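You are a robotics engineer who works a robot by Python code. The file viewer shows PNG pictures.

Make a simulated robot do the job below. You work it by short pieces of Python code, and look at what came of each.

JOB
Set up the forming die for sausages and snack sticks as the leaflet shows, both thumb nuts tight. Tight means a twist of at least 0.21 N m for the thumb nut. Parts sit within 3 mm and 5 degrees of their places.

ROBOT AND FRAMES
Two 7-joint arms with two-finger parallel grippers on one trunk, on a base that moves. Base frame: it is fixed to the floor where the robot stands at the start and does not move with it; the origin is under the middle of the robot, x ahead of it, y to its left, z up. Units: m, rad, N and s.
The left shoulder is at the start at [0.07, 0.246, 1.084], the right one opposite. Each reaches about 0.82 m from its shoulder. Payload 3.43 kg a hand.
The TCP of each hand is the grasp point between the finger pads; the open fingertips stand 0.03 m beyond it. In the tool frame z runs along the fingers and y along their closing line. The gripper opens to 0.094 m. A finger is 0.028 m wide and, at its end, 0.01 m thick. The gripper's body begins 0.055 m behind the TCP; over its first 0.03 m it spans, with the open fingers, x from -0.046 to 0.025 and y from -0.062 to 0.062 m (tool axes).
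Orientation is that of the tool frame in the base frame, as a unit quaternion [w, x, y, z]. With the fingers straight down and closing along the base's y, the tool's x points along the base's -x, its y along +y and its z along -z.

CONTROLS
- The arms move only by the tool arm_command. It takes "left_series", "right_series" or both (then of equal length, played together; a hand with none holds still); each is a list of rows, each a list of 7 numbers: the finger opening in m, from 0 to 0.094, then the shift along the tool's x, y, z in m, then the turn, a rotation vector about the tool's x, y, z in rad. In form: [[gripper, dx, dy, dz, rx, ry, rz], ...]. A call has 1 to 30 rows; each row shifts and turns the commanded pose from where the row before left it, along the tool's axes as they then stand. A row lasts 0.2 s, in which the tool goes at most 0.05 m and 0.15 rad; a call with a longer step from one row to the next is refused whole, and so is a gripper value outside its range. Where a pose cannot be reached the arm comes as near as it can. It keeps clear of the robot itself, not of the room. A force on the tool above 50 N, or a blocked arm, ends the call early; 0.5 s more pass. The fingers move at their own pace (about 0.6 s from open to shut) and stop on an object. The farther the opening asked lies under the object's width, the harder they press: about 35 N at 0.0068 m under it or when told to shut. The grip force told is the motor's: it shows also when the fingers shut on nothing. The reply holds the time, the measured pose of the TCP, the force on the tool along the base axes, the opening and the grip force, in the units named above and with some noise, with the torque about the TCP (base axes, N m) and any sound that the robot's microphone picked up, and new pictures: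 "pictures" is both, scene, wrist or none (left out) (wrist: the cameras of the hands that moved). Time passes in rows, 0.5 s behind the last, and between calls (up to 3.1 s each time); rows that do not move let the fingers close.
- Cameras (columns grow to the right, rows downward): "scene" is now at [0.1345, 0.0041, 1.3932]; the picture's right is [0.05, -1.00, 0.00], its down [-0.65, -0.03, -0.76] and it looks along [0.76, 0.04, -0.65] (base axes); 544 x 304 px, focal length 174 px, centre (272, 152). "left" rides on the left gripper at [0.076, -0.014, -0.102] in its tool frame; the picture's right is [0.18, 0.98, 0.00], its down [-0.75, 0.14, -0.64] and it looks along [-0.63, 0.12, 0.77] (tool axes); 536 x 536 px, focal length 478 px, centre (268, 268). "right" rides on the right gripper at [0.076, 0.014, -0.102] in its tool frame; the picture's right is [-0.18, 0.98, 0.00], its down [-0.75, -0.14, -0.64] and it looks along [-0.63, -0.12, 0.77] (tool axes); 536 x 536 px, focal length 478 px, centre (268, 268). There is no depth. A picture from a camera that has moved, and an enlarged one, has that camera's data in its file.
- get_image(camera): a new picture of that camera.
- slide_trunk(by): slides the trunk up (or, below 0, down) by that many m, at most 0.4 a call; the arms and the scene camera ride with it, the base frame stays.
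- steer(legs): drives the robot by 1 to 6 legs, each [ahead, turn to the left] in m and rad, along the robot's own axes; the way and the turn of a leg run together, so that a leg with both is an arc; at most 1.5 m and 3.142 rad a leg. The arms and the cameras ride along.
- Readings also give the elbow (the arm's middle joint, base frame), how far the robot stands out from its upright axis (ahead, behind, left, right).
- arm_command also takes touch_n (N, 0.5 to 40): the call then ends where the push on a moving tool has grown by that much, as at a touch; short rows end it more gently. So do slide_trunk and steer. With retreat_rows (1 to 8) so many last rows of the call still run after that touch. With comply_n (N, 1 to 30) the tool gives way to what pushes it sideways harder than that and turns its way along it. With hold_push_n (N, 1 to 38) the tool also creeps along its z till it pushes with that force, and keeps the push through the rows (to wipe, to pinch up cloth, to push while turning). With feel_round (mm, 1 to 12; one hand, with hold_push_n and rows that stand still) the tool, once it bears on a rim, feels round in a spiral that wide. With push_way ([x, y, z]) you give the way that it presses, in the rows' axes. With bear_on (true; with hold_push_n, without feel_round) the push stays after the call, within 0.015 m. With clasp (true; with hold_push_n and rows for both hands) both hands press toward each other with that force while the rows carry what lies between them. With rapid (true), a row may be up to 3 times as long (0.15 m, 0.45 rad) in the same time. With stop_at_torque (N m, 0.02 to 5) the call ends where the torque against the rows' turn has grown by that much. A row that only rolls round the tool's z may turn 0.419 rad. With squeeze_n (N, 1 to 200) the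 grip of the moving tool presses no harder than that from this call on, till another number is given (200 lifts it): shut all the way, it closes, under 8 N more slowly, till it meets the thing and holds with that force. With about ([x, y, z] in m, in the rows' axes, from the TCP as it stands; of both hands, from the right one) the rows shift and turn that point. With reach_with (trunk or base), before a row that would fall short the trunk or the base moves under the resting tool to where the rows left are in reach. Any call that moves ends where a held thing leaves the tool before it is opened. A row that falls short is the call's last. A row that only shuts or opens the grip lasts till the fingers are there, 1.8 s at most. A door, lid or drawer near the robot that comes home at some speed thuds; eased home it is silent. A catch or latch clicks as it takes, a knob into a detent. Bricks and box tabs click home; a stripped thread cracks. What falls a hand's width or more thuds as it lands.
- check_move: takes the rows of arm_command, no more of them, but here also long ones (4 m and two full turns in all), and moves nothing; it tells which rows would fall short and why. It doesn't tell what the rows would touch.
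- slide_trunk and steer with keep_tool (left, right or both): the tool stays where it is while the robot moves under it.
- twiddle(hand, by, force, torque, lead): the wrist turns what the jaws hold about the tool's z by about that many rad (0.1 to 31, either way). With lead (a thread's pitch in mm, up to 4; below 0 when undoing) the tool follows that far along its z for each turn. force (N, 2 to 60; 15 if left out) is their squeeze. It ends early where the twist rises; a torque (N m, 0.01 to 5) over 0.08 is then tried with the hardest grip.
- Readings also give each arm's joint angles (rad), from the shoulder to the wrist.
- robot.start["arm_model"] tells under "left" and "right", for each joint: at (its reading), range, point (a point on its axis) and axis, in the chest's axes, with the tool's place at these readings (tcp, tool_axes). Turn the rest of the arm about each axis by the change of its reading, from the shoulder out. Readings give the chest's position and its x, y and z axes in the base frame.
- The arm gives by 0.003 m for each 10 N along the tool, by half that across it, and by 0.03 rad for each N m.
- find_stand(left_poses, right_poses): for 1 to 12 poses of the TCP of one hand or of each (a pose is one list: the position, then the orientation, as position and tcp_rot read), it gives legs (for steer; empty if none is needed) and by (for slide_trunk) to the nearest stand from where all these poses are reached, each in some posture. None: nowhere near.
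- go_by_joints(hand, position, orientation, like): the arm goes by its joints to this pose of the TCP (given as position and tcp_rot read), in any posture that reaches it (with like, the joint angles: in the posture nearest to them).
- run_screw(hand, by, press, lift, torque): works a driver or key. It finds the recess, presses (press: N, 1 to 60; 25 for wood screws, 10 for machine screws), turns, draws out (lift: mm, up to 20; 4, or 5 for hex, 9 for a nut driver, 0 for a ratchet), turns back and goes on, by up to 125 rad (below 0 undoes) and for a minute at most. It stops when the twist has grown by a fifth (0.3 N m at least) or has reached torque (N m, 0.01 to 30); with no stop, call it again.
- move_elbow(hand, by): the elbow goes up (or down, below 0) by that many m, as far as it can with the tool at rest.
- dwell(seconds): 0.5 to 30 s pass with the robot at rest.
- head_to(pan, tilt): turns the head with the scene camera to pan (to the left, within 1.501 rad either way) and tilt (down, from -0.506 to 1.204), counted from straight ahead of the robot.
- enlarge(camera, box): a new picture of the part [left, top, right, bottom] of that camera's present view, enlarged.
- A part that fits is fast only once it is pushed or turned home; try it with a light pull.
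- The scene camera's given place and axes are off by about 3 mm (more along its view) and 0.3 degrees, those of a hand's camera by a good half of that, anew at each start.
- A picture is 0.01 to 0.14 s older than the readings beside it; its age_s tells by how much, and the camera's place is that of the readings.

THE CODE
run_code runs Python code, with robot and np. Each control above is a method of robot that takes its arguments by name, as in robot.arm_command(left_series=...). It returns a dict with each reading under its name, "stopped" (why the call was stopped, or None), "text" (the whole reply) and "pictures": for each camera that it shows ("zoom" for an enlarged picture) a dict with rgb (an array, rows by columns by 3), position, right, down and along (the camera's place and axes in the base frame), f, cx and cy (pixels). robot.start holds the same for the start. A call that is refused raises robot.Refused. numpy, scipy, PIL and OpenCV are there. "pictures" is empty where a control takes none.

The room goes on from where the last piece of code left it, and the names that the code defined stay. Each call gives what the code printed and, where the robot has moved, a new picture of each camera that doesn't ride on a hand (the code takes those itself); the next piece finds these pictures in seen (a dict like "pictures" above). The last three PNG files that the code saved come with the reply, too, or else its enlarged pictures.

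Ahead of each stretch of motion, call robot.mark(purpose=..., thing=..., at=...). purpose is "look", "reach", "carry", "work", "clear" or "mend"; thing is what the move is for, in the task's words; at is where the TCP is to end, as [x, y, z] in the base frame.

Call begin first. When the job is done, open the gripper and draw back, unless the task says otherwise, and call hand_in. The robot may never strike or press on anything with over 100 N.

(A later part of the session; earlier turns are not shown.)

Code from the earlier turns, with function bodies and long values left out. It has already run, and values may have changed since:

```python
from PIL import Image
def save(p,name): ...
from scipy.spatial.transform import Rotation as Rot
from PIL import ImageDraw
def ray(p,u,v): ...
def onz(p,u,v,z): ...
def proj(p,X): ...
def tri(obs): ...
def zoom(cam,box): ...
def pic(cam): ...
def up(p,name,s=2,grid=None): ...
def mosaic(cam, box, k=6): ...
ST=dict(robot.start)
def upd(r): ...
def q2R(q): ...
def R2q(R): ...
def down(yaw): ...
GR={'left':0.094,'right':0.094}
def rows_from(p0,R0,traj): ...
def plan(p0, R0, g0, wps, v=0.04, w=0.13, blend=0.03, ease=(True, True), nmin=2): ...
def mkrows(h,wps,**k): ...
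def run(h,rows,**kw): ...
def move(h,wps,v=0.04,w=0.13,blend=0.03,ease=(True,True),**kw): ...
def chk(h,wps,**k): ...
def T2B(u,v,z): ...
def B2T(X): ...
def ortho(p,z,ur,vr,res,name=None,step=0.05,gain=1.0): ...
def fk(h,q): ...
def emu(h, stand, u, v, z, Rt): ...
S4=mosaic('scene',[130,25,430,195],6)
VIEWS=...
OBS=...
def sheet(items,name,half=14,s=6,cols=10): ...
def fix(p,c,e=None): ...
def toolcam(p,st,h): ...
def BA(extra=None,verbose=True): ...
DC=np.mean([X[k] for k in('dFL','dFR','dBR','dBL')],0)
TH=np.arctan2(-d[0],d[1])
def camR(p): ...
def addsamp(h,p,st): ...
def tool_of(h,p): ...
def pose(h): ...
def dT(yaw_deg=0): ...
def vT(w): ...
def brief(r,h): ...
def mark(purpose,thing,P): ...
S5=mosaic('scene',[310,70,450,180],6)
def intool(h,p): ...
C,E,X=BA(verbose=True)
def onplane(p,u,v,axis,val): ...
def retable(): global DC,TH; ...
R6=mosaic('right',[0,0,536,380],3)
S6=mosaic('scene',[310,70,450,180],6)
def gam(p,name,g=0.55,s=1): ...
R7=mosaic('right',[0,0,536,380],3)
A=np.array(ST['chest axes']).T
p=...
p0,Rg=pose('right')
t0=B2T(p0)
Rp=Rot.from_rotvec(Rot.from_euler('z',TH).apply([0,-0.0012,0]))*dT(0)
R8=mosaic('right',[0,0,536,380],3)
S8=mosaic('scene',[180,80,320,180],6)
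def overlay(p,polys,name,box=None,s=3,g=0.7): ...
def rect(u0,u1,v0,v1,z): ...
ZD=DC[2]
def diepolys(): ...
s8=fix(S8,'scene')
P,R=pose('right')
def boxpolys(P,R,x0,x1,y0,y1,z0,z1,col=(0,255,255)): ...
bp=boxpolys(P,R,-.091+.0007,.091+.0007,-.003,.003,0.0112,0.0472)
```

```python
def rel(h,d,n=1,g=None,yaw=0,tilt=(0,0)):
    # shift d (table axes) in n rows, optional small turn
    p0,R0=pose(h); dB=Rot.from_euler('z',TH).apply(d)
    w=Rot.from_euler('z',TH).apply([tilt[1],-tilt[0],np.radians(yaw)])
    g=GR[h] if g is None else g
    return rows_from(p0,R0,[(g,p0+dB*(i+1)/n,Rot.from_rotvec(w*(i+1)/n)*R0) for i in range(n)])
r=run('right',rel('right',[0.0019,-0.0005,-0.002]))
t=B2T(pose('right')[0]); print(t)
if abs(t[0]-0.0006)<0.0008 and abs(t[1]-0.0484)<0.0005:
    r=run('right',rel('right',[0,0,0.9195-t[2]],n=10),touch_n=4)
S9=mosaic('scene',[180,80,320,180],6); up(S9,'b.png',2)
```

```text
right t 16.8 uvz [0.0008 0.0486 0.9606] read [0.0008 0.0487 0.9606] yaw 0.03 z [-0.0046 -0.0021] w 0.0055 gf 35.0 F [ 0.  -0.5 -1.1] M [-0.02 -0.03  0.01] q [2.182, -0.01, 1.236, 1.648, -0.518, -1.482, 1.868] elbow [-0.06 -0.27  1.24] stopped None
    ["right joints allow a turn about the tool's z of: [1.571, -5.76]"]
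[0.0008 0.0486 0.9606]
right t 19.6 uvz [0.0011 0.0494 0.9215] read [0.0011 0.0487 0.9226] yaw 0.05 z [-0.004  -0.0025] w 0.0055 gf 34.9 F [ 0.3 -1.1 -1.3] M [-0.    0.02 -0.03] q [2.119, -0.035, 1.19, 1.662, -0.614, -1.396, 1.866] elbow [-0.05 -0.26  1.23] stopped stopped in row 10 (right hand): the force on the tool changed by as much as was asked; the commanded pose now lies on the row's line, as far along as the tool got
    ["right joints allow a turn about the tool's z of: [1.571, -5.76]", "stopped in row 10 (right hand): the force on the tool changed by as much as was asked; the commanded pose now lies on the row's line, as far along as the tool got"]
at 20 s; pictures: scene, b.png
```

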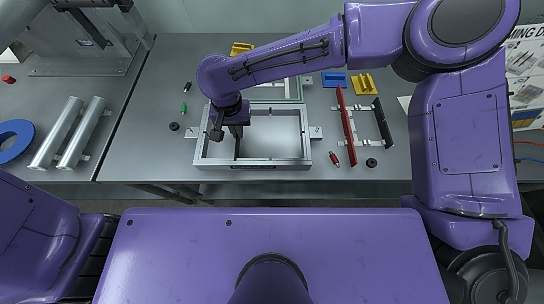

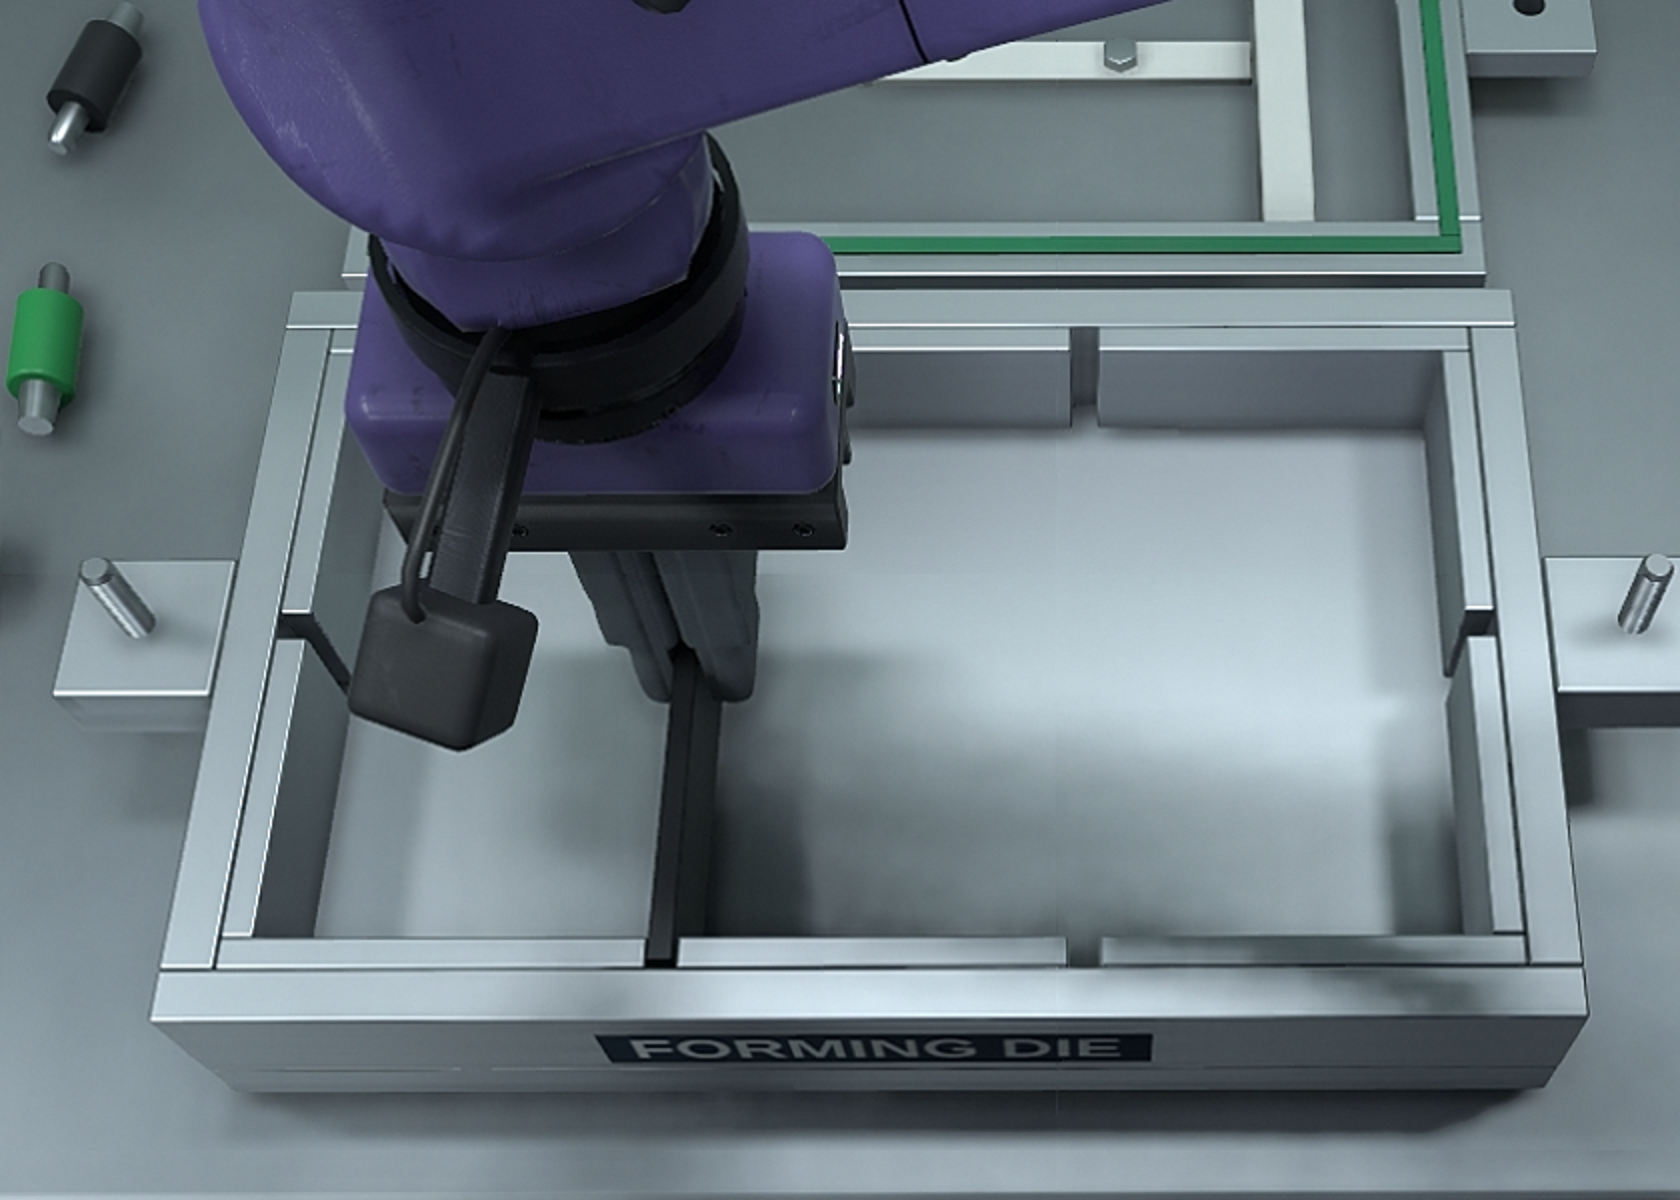

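```python
t=B2T(pose('right')[0])
mark('clear','black divider',T2B(t[0],t[1],0.99))
r=run('right',[[0.03,0,0,0,0,0,0]])
g=B2T((X['k2B']+X['k2F'])/2); print(g)
mark('reach','second black divider',T2B(g[0],g[1],0.9085))
r=move('right',[(T2B(t[0],t[1],1.0),dT(0)),(T2B(g[0],g[1],0.99),),(T2B(g[0],g[1],0.9085),)],v=0.04,blend=0.04)
t=B2T(pose('right')[0])
if abs(t[1]-g[1])<0.0012 and abs(t[2]-0.9085)<0.0015 and not r['stopped']:
    r=run('right',[[0.0,0,0,0,0,0,0]])
R9=mosaic('right',[0,0,536,380],3); addsamp('right',R9,ST); gam(R9,'a.png',0.8,0.5)
S9=mosaic('scene',[180,80,400,180],6); up(S9,'b.png',1)
```

```text
right t 20.2 uvz [0.0013 0.0496 0.9215] read [0.0012 0.0488 0.9226] yaw 0.04 z [-0.0041 -0.0023] w 0.0298 gf 0.0 F [-0.2  0.2 -0.5] M [0.04 0.01 0.  ] q [2.117, -0.035, 1.189, 1.662, -0.614, -1.396, 1.864] elbow [-0.05 -0.26  1.23] stopped None
    ['left_mean force: [-0.38, -0.04, -0.66]', 'right_mean force: [0.4, -0.1, -0.41]', "right joints allow a turn about the tool's z of: [1.571, -5.76]"]
[ 0.0549 -0.416   0.8972]
right t 24.3 uvz [ 0.0565 -0.4171  0.9075] read [ 0.0549 -0.4183  0.9078] yaw 0.00 z [0.0047 0.0071] w 0.0298 gf 0.1 F [ 0.4 -0.6 -1. ] M [-0.02 -0.   -0.02] q [2.258, 1.389, 0.873, 2.028, -0.908, -1.805, 1.152] elbow [-0.24 -0.58  1.12] stopped None
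    ["right joints allow a turn about the tool's z of: [3.491, -4.189]"]
right t 24.9 uvz [ 0.0563 -0.4156  0.908 ] read [ 0.0561 -0.4174  0.9088] yaw 0.13 z [0.006  0.0085] w 0.0056 gf 34.7 F [0.4 2.5 0.4] M [ 0.09 -0.02 -0.05] q [2.258, 1.389, 0.873, 2.03, -0.908, -1.803, 1.152] elbow [-0.24 -0.58  1.12] stopped None
    ['left_mean force: [0.11, 0.07, -0.07]', 'right_mean force: [-0.44, 1.13, -0.14]', "right joints allow a turn about the tool's z of: [3.491, -4.189]"]
at 25 s; pictures: scene, a.png, b.png
```

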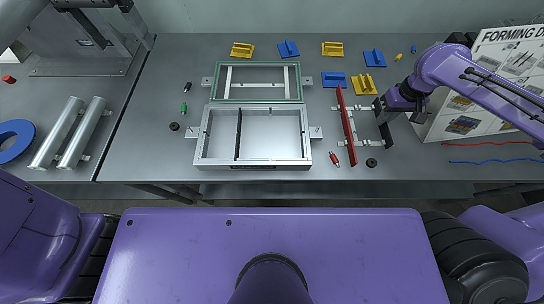

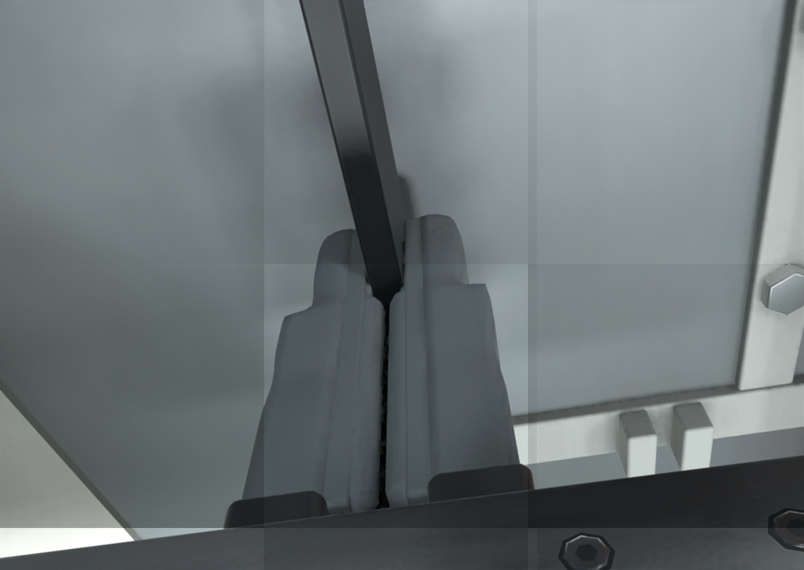

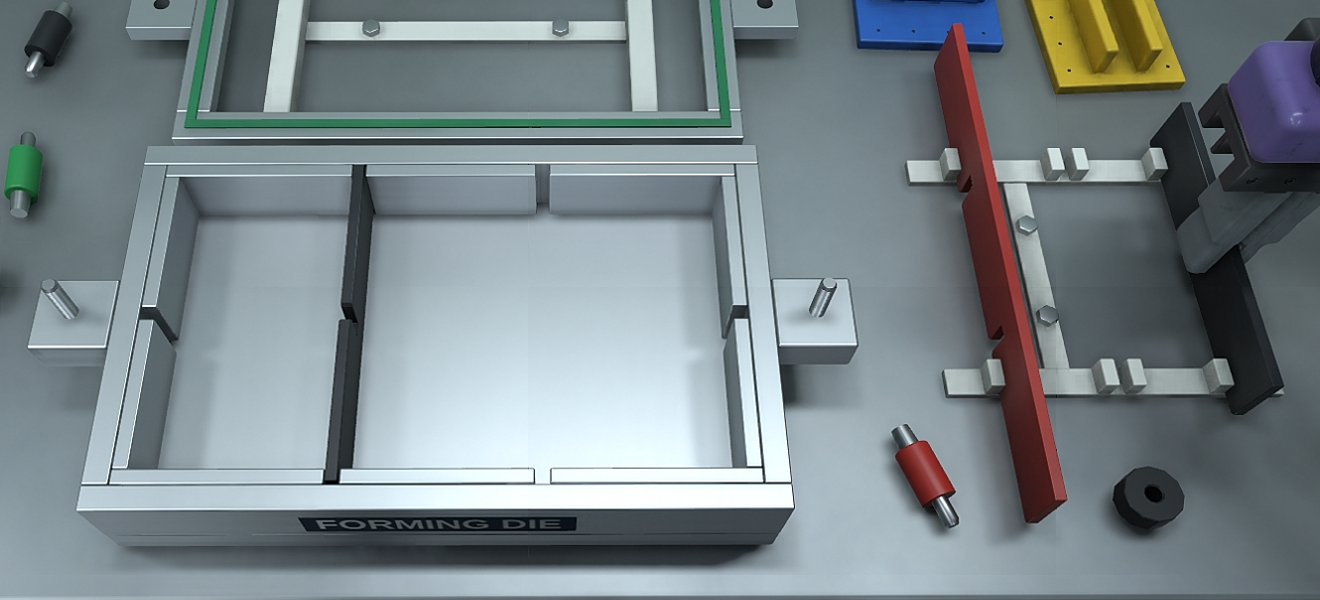

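```python
def tl(tu,tv,yaw=0): return Rot.from_rotvec(Rot.from_euler('z',TH).apply([tv,-tu,0]))*dT(yaw)
t0=B2T(pose('right')[0])
mark('carry','second black divider',T2B(0.0015,-0.0494,0.921))
r=move('right',[(T2B(t0[0],t0[1]+0.001,1.0),),(T2B(0.003,-0.0484,1.0),tl(0.009,0.007,0.1)),(T2B(0.003,-0.0484,0.962),)],v=0.035,blend=0.035)
R10=mosaic('right',[0,0,536,380],3); addsamp('right',R10,ST)
S10=mosaic('scene',[180,80,340,180],6)
P,R=pose('right')
bp=boxpolys(P,R*Rot.from_rotvec([0,0.0055,0]),-.091+.0015,.091+.0015,-.003,.003,0.0108,0.0468)
overlay(fix(S10,'scene'),diepolys()+bp,'a.png',(480,400,600,500),8)
overlay(fix(R10,'right'),diepolys()+bp,'b.png',None,1)
```

```text
right t 28.8 uvz [ 0.0022 -0.0494  0.9592] read [ 0.0022 -0.0496  0.9602] yaw 0.14 z [0.0048 0.0056] w 0.0056 gf 34.9 F [-0.1  0.3 -1.6] M [-0.   -0.01  0.01] q [2.217, 0.316, 1.185, 1.951, -0.618, -1.452, 1.831] elbow [-0.07 -0.36  1.25] stopped None
    ["right joints allow a turn about the tool's z of: [2.094, -5.76]"]
at 29 s; pictures: scene, a.png, b.png
```

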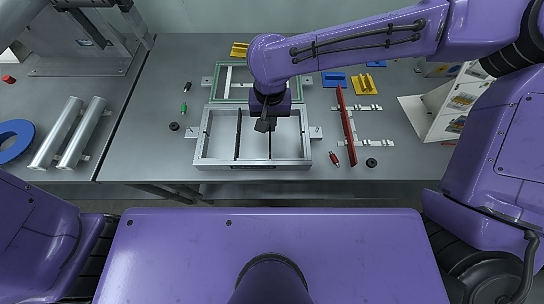

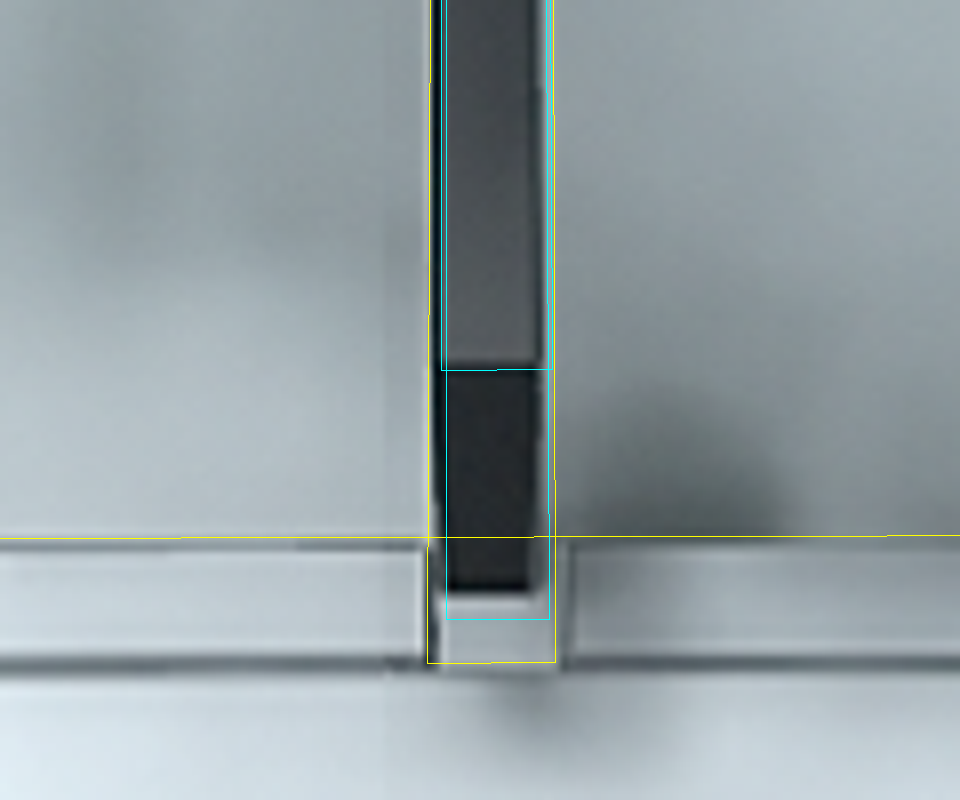

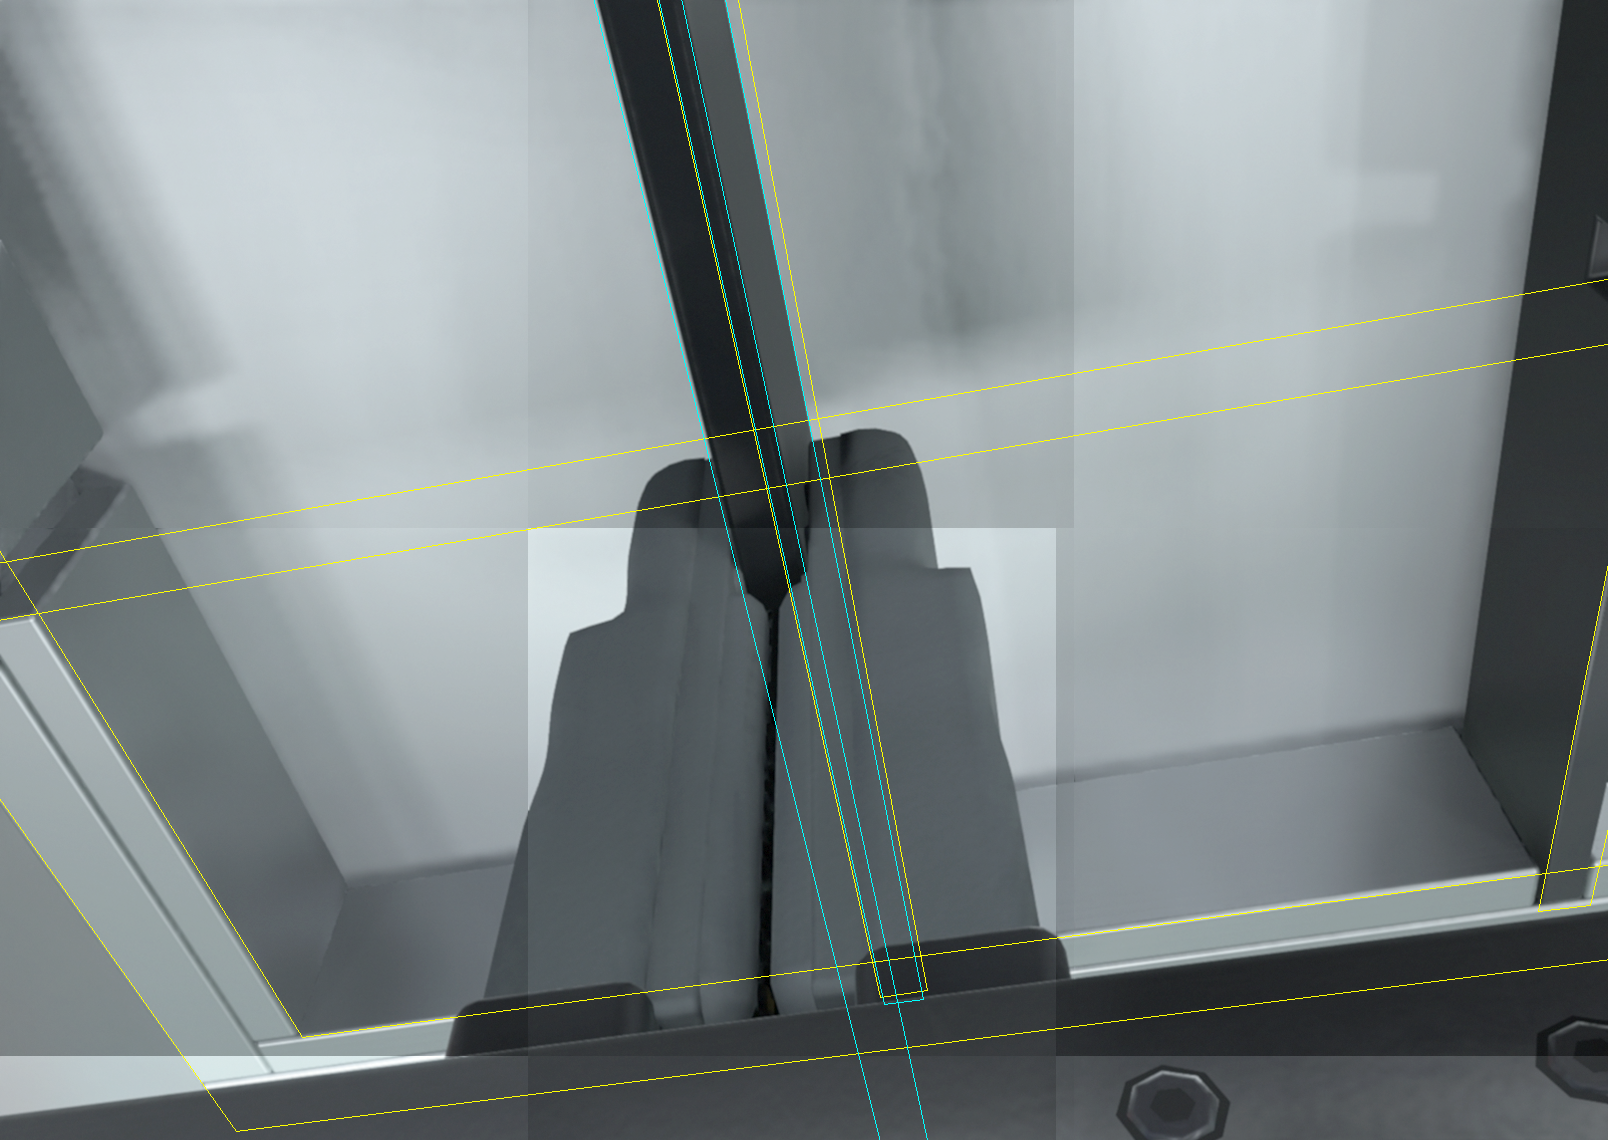

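```python
rows=rel('right',[-0.0009,-0.0006,-0.0003])+rel('right',[0,0,0.9185-0.9589],n=10)
r=run('right',rows,touch_n=4)
S9=mosaic('scene',[180,80,400,180],6); up(S9,'b.png',1)
```

```text
right t 31.9 uvz [ 0.0026 -0.0488  0.9208] read [ 0.0017 -0.0504  0.9194] yaw -0.09 z [0.0048 0.0074] w 0.0056 gf 35.5 F [-0.4 -0.9  0.9] M [ 0.01 -0.04 -0.06] q [2.155, 0.295, 1.134, 1.97, -0.731, -1.365, 1.836] elbow [-0.06 -0.36  1.23] stopped stopped in row 11 (right hand): the force on the tool changed by as much as was asked; the commanded pose now lies on the row's line, as far along as the tool got
    ["right joints allow a turn about the tool's z of: [2.094, -5.76]", "stopped in row 11 (right hand): the force on the tool changed by as much as was asked; the commanded pose now lies on the row's line, as far along as the tool got"]
at 32 s; pictures: scene, b.png
```

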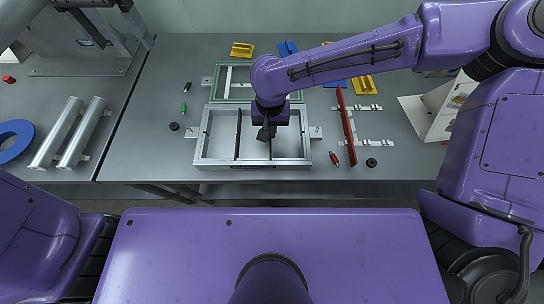

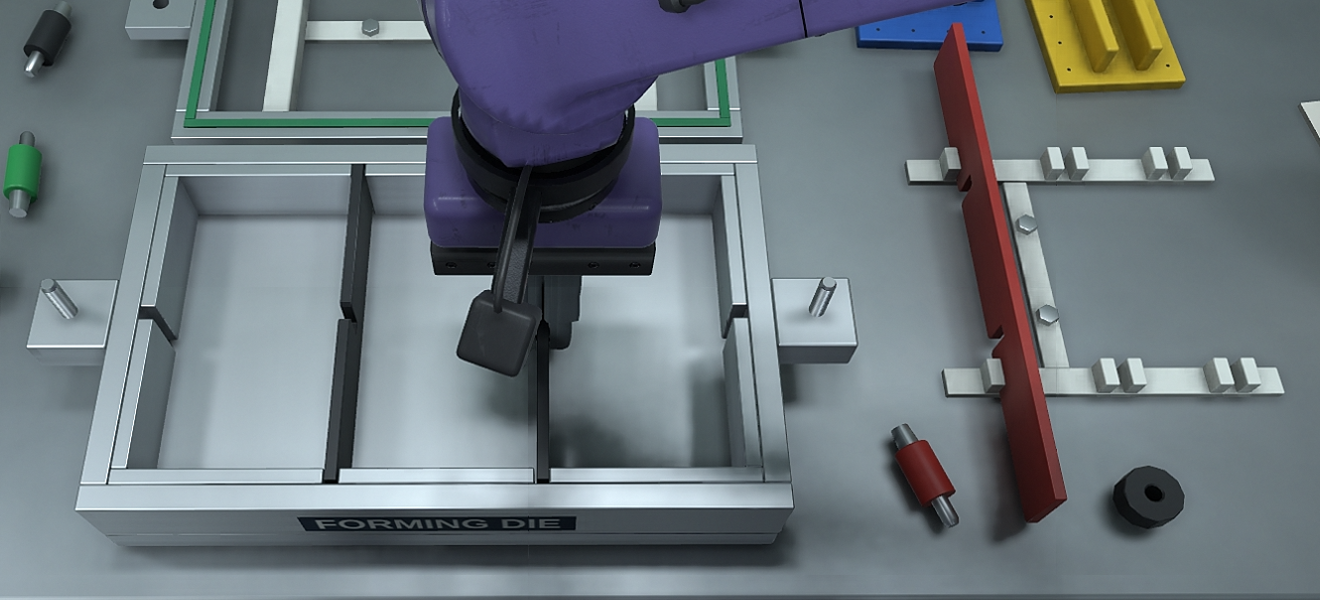

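```python
t=B2T(pose('right')[0])
mark('clear','second black divider',T2B(t[0],t[1],0.99))
r=run('right',[[0.03,0,0,0,0,0,0]])
g=B2T((X['redB']+X['redF'])/2); print(g,B2T(X['redB']),B2T(X['redF']))
mark('reach','red divider',T2B(g[0],g[1],0.9085))
r=move('right',[(T2B(t[0],t[1],1.0),tl(-0.002,0)),(T2B(g[0]-0.0005,g[1],0.995),),(T2B(g[0]-0.0005,g[1]+0.0005,0.909),)],v=0.04,blend=0.04)
t=B2T(pose('right')[0])
if abs(t[1]-g[1])<0.0015 and abs(t[2]-0.9087)<0.0015 and not r['stopped']:
    r=run('right',[[0.0,0,0,0,0,0,0]])
R11=mosaic('right',[0,0,536,380],3); addsamp('right',R11,ST); gam(R11,'a.png',0.8,0.5)
S11=mosaic('scene',[180,70,400,180],6); up(S11,'b.png',1)
ortho(fix(S11,'scene'),ZD,(-0.12,0.12),(-0.21,0.21),0.00025,'c.png',step=0.02)
```

```text
right t 32.5 uvz [ 0.0027 -0.0488  0.9206] read [ 0.0018 -0.0504  0.9192] yaw -0.10 z [0.0046 0.007 ] w 0.0297 gf 0.1 F [-0.9 -0.3  1. ] M [-0.    0.05 -0.02] q [2.155, 0.295, 1.134, 1.97, -0.731, -1.365, 1.836] elbow [-0.06 -0.36  1.23] stopped None
    ['left_mean force: [0.28, 0.15, 0.27]', 'right_mean force: [-0.21, 0.19, 0.3]', "right joints allow a turn about the tool's z of: [2.094, -5.76]"]
[ 0.0549 -0.2956  0.8973] [ 0.2061 -0.2958  0.8973] [-0.0962 -0.2955  0.8973]
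right t 35.6 uvz [ 0.0549 -0.2951  0.9122] read [ 0.0547 -0.2972  0.9114] yaw 0.50 z [-0.004  -0.0051] w 0.0297 gf 0.1 F [ 0.  -0.2 -0.7] M [ 0.02 -0.02 -0.01] q [2.192, 1.059, 0.935, 2.105, -0.869, -1.632, 1.401] elbow [-0.17 -0.54  1.17] stopped None
    ["right joints allow a turn about the tool's z of: [3.142, -4.538]"]
at 36 s; pictures: scene, a.png, b.png, c.png
```

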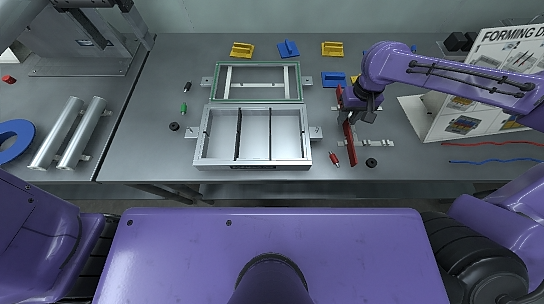

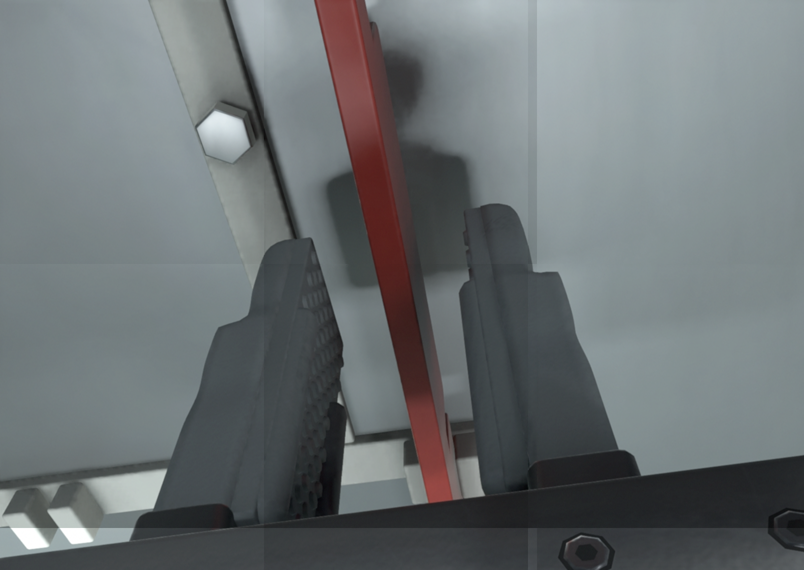

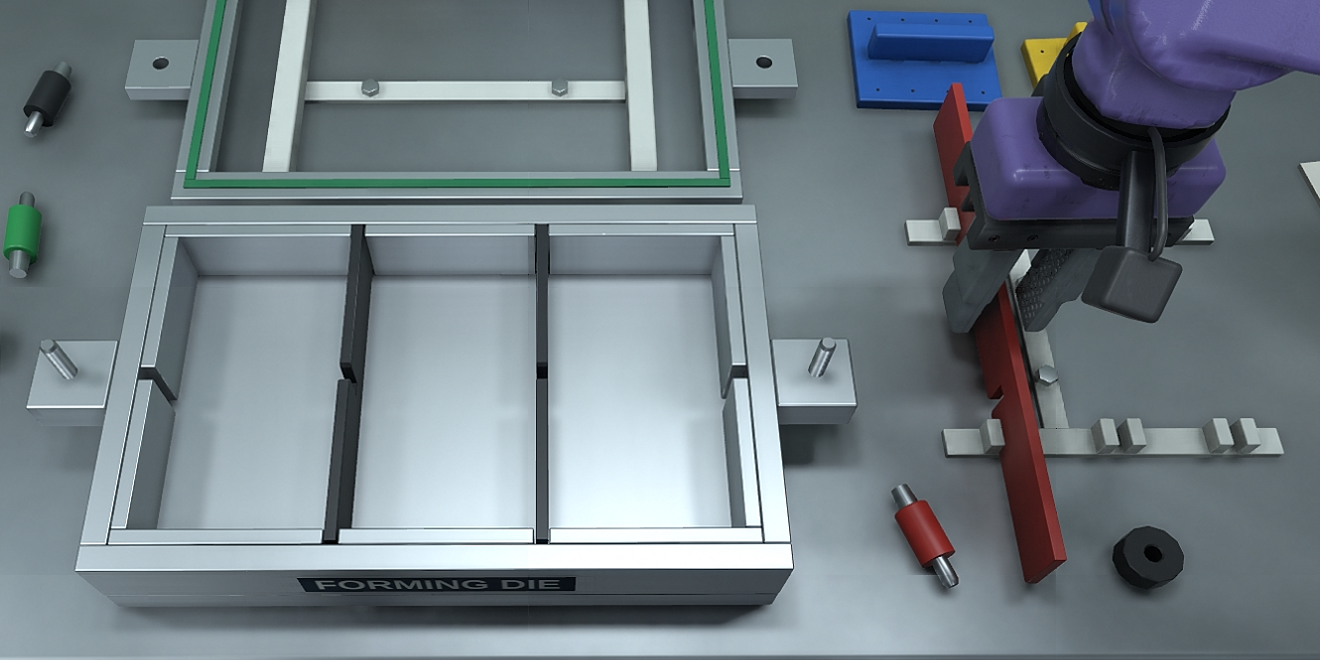

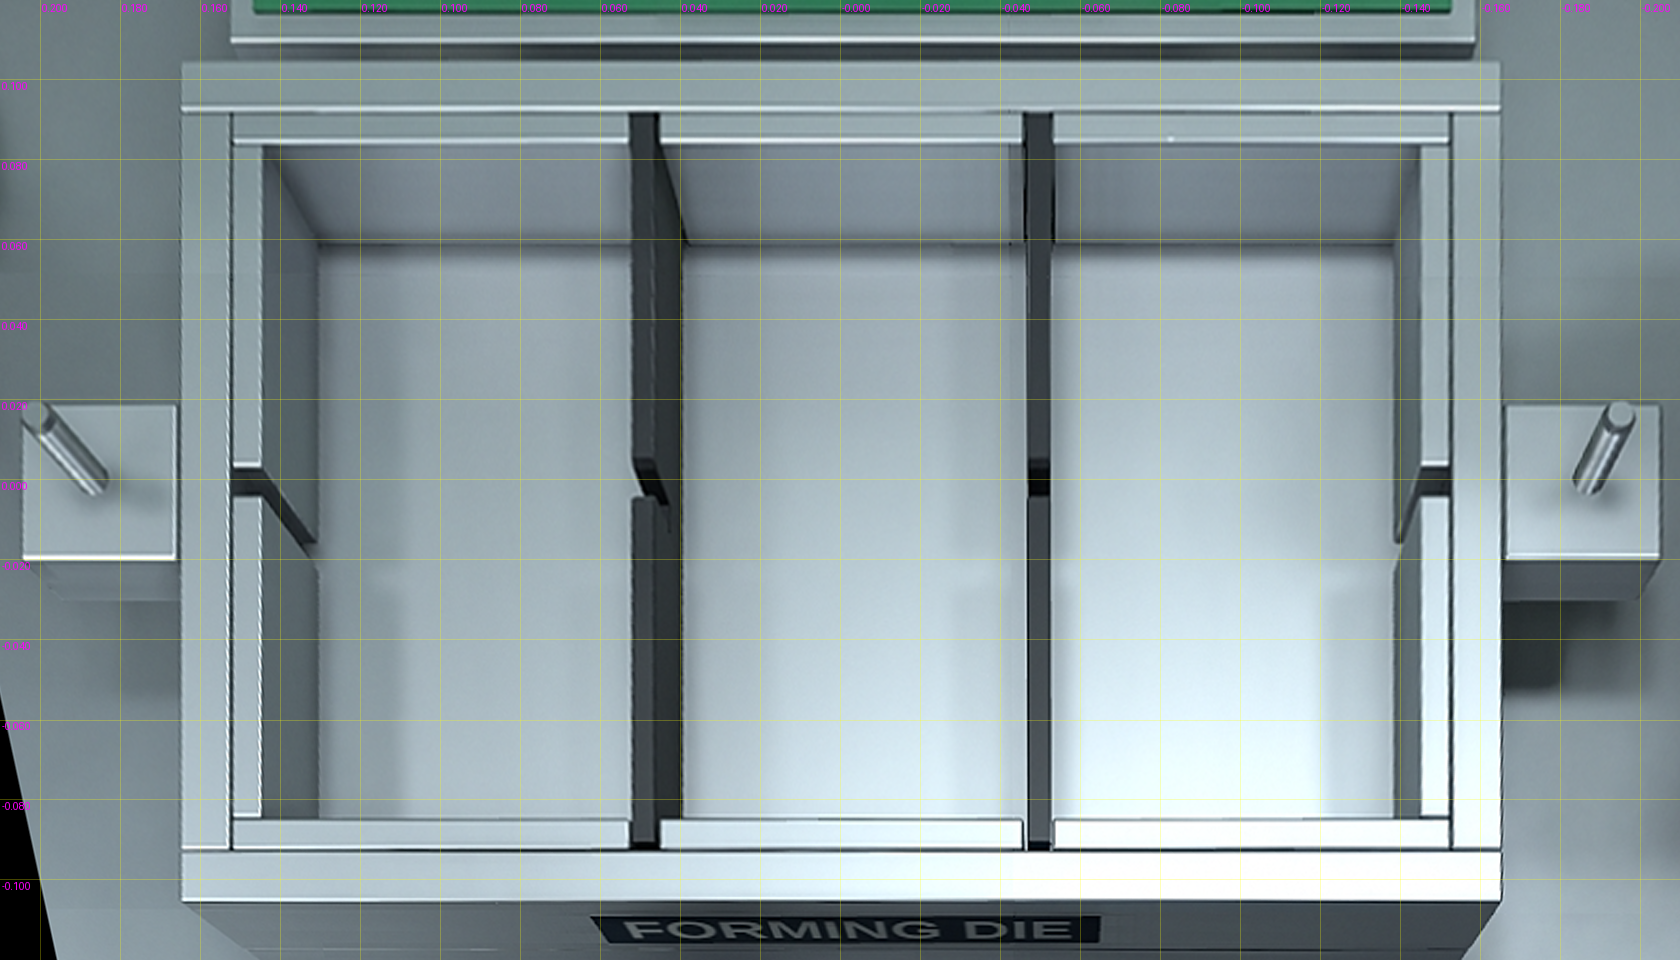

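```python
rows=rel('right',[0,-0.0003,-0.0035],yaw=-0.4,tilt=(0.003,0.003))+[[0.0,0,0,0,0,0,0]]
r=run('right',rows)
R12=mosaic('right',[0,0,536,380],3); addsamp('right',R12,ST); gam(R12,'a.png',0.8,0.5)
PG,RG=pose('right')
```

```text
right t 36.3 uvz [ 0.055  -0.2956  0.9082] read [ 0.0549 -0.2963  0.9074] yaw -0.10 z [ 0.0046 -0.0034] w 0.0052 gf 35.0 F [0.3 0.1 2. ] M [ 0.04 -0.14 -0.04] q [2.187, 1.061, 0.93, 2.108, -0.887, -1.616, 1.408] elbow [-0.17 -0.54  1.16] stopped None
    ["right joints allow a turn about the tool's z of: [3.142, -4.538]"]
at 36 s; pictures: scene, a.png
```

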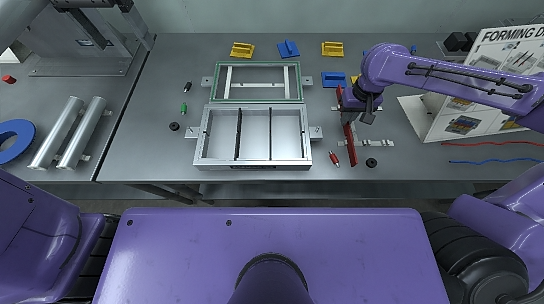

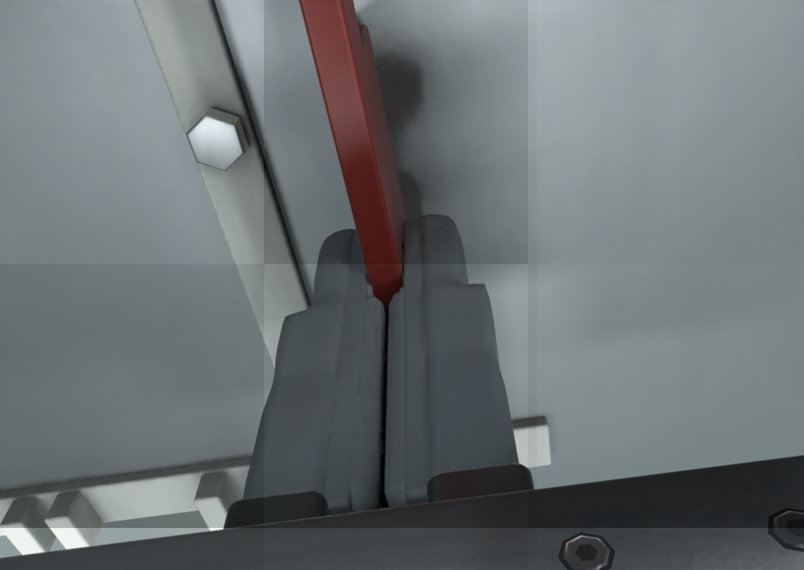

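```python
t0=B2T(PG)
mark('carry','red divider',T2B(0,0,0.921))
wp=[(T2B(t0[0],t0[1],0.96),),(T2B(t0[0],t0[1],1.01),),(T2B(0.0,0.0,1.01),tl(0,0.0046,90)),(T2B(0.0,0.0,0.964),)]
c=chk('right',wp)
if 'every row is in reach' in c['text']:
    r=move('right',wp,v=0.035,blend=0.025)
R13=mosaic('right',[0,0,536,380],3); addsamp('right',R13,ST)
S13=mosaic('scene',[180,80,340,180],6)
P,R=pose('right')
bp=boxpolys(P,R*Rot.from_rotvec([0,0.0046,0]),-.151,.151,-.003,.003,0.0109,0.0469)
overlay(fix(S13,'scene'),diepolys()+bp,'a.png',(40,150,840,450),2.3)
overlay(fix(R13,'right'),diepolys()+bp,'b.png',None,1)
```

```text
18 every row is in reach
right t 40.5 uvz [ 0.0012 -0.0005  0.9634] read [ 0.0012 -0.0016  0.9632] yaw 89.92 z [-0.004  0.006] w 0.0052 gf 35.7 F [ 0.4 -0.3 -2. ] M [ 0.02  0.   -0.02] q [1.925, 0.222, 1.456, 1.81, -0.698, -1.751, 0.513] elbow [-0.04 -0.34  1.18] stopped None
    ["right joints allow a turn about the tool's z of: [3.491, -4.189]"]
at 41 s; pictures: scene, a.png, b.png
```

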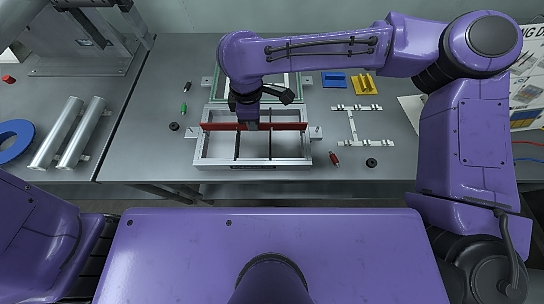

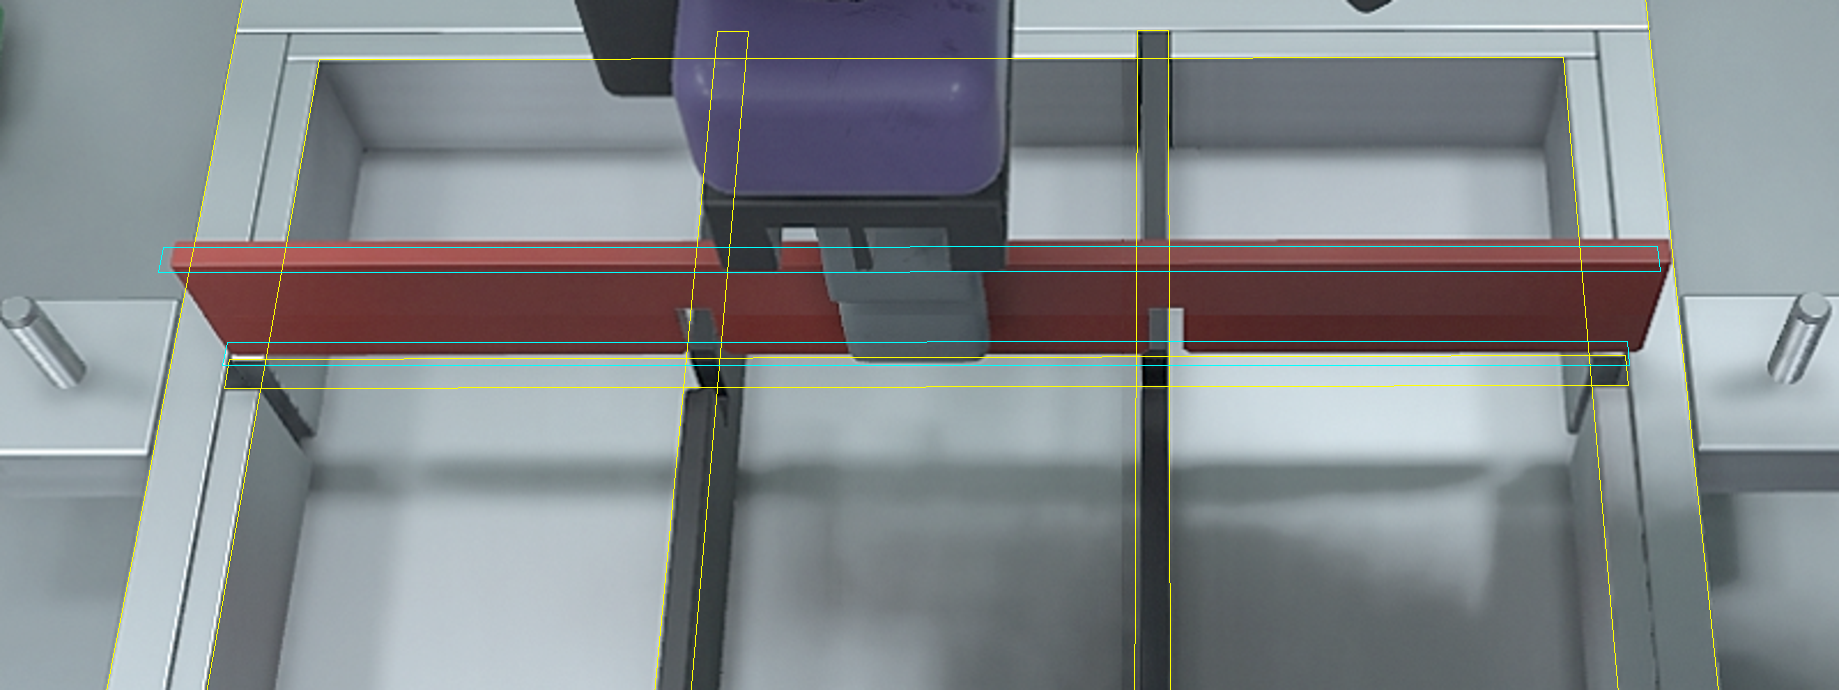

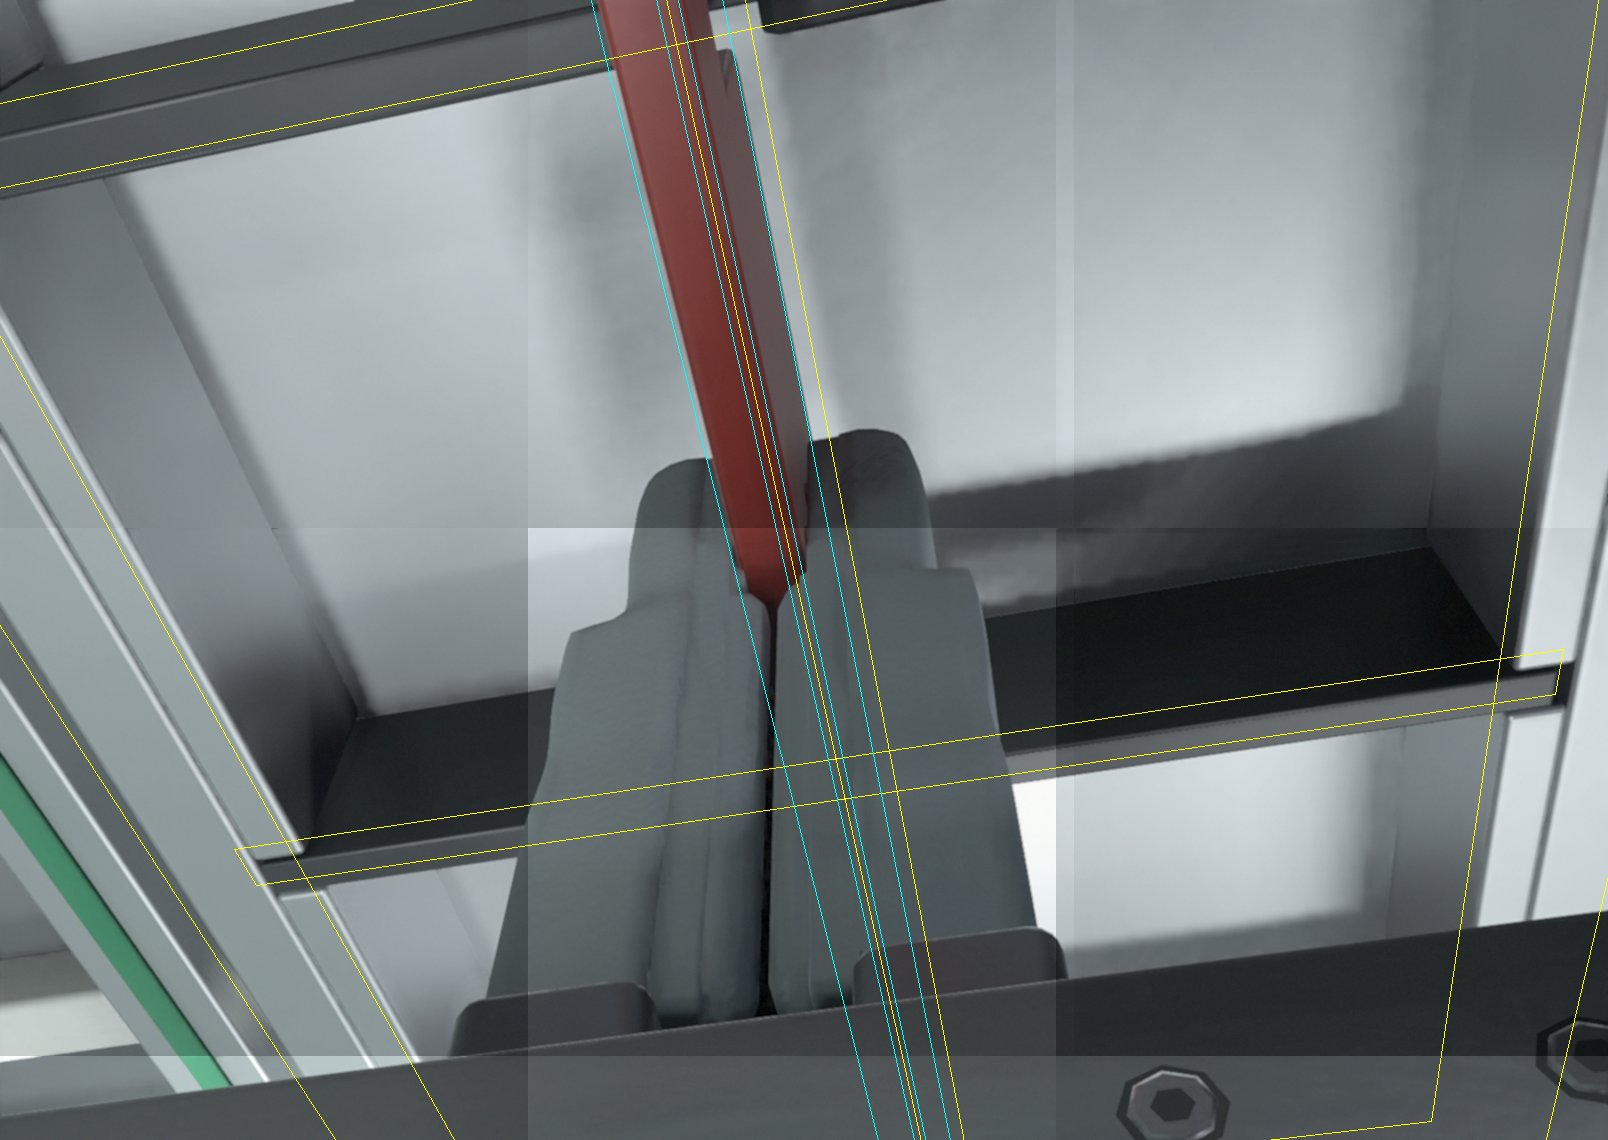

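```python
VIEWS.update({'R8':('right',R8),'R10':('right',R10),'R13':('right',R13)})
s4=fix(S4,'scene',E['S4'])
new={'sBLr':((0.0843,0.045),{'R13':(303,852),'R10':(1537,870),'L0':(602,722)}),
'sBLl':((0.0843,0.053),{'R13':(325,890),'R10':(1594,862),'L0':(629,719)}),
'sFLr':((-0.0848,0.045),{'R13':(1516,670),'L0':(392,85)}),
'sFLl':((-0.0848,0.053),{'R13':(1507,715),'L0':(428,77)}),
'sBRr':((0.0843,-0.0533),{'R8':(277,1047)}),
'sBRl':((0.0843,-0.0453),{'R8':(323,1041),'L0':(302,767)}),
'cBR':((0.084,-0.145),{'R10':(297,1039)}),
'cBL':((0.084,0.1446),{'R8':(1538,882),'L0':(948,674)}),
'sRB':((0.0035,-0.145),{'R10':(35,619)})}
items=[]
for k,(uv,o) in new.items():
    o['S4']=tuple(proj(s4,T2B(*uv,ZD))); OBS[k]=o
    items+=[(k+' '+vn,VIEWS[vn][1],*x) for vn,x in o.items()]
sheet(items,'a.png')
```

```text
at 41 s; pictures: a.png
```

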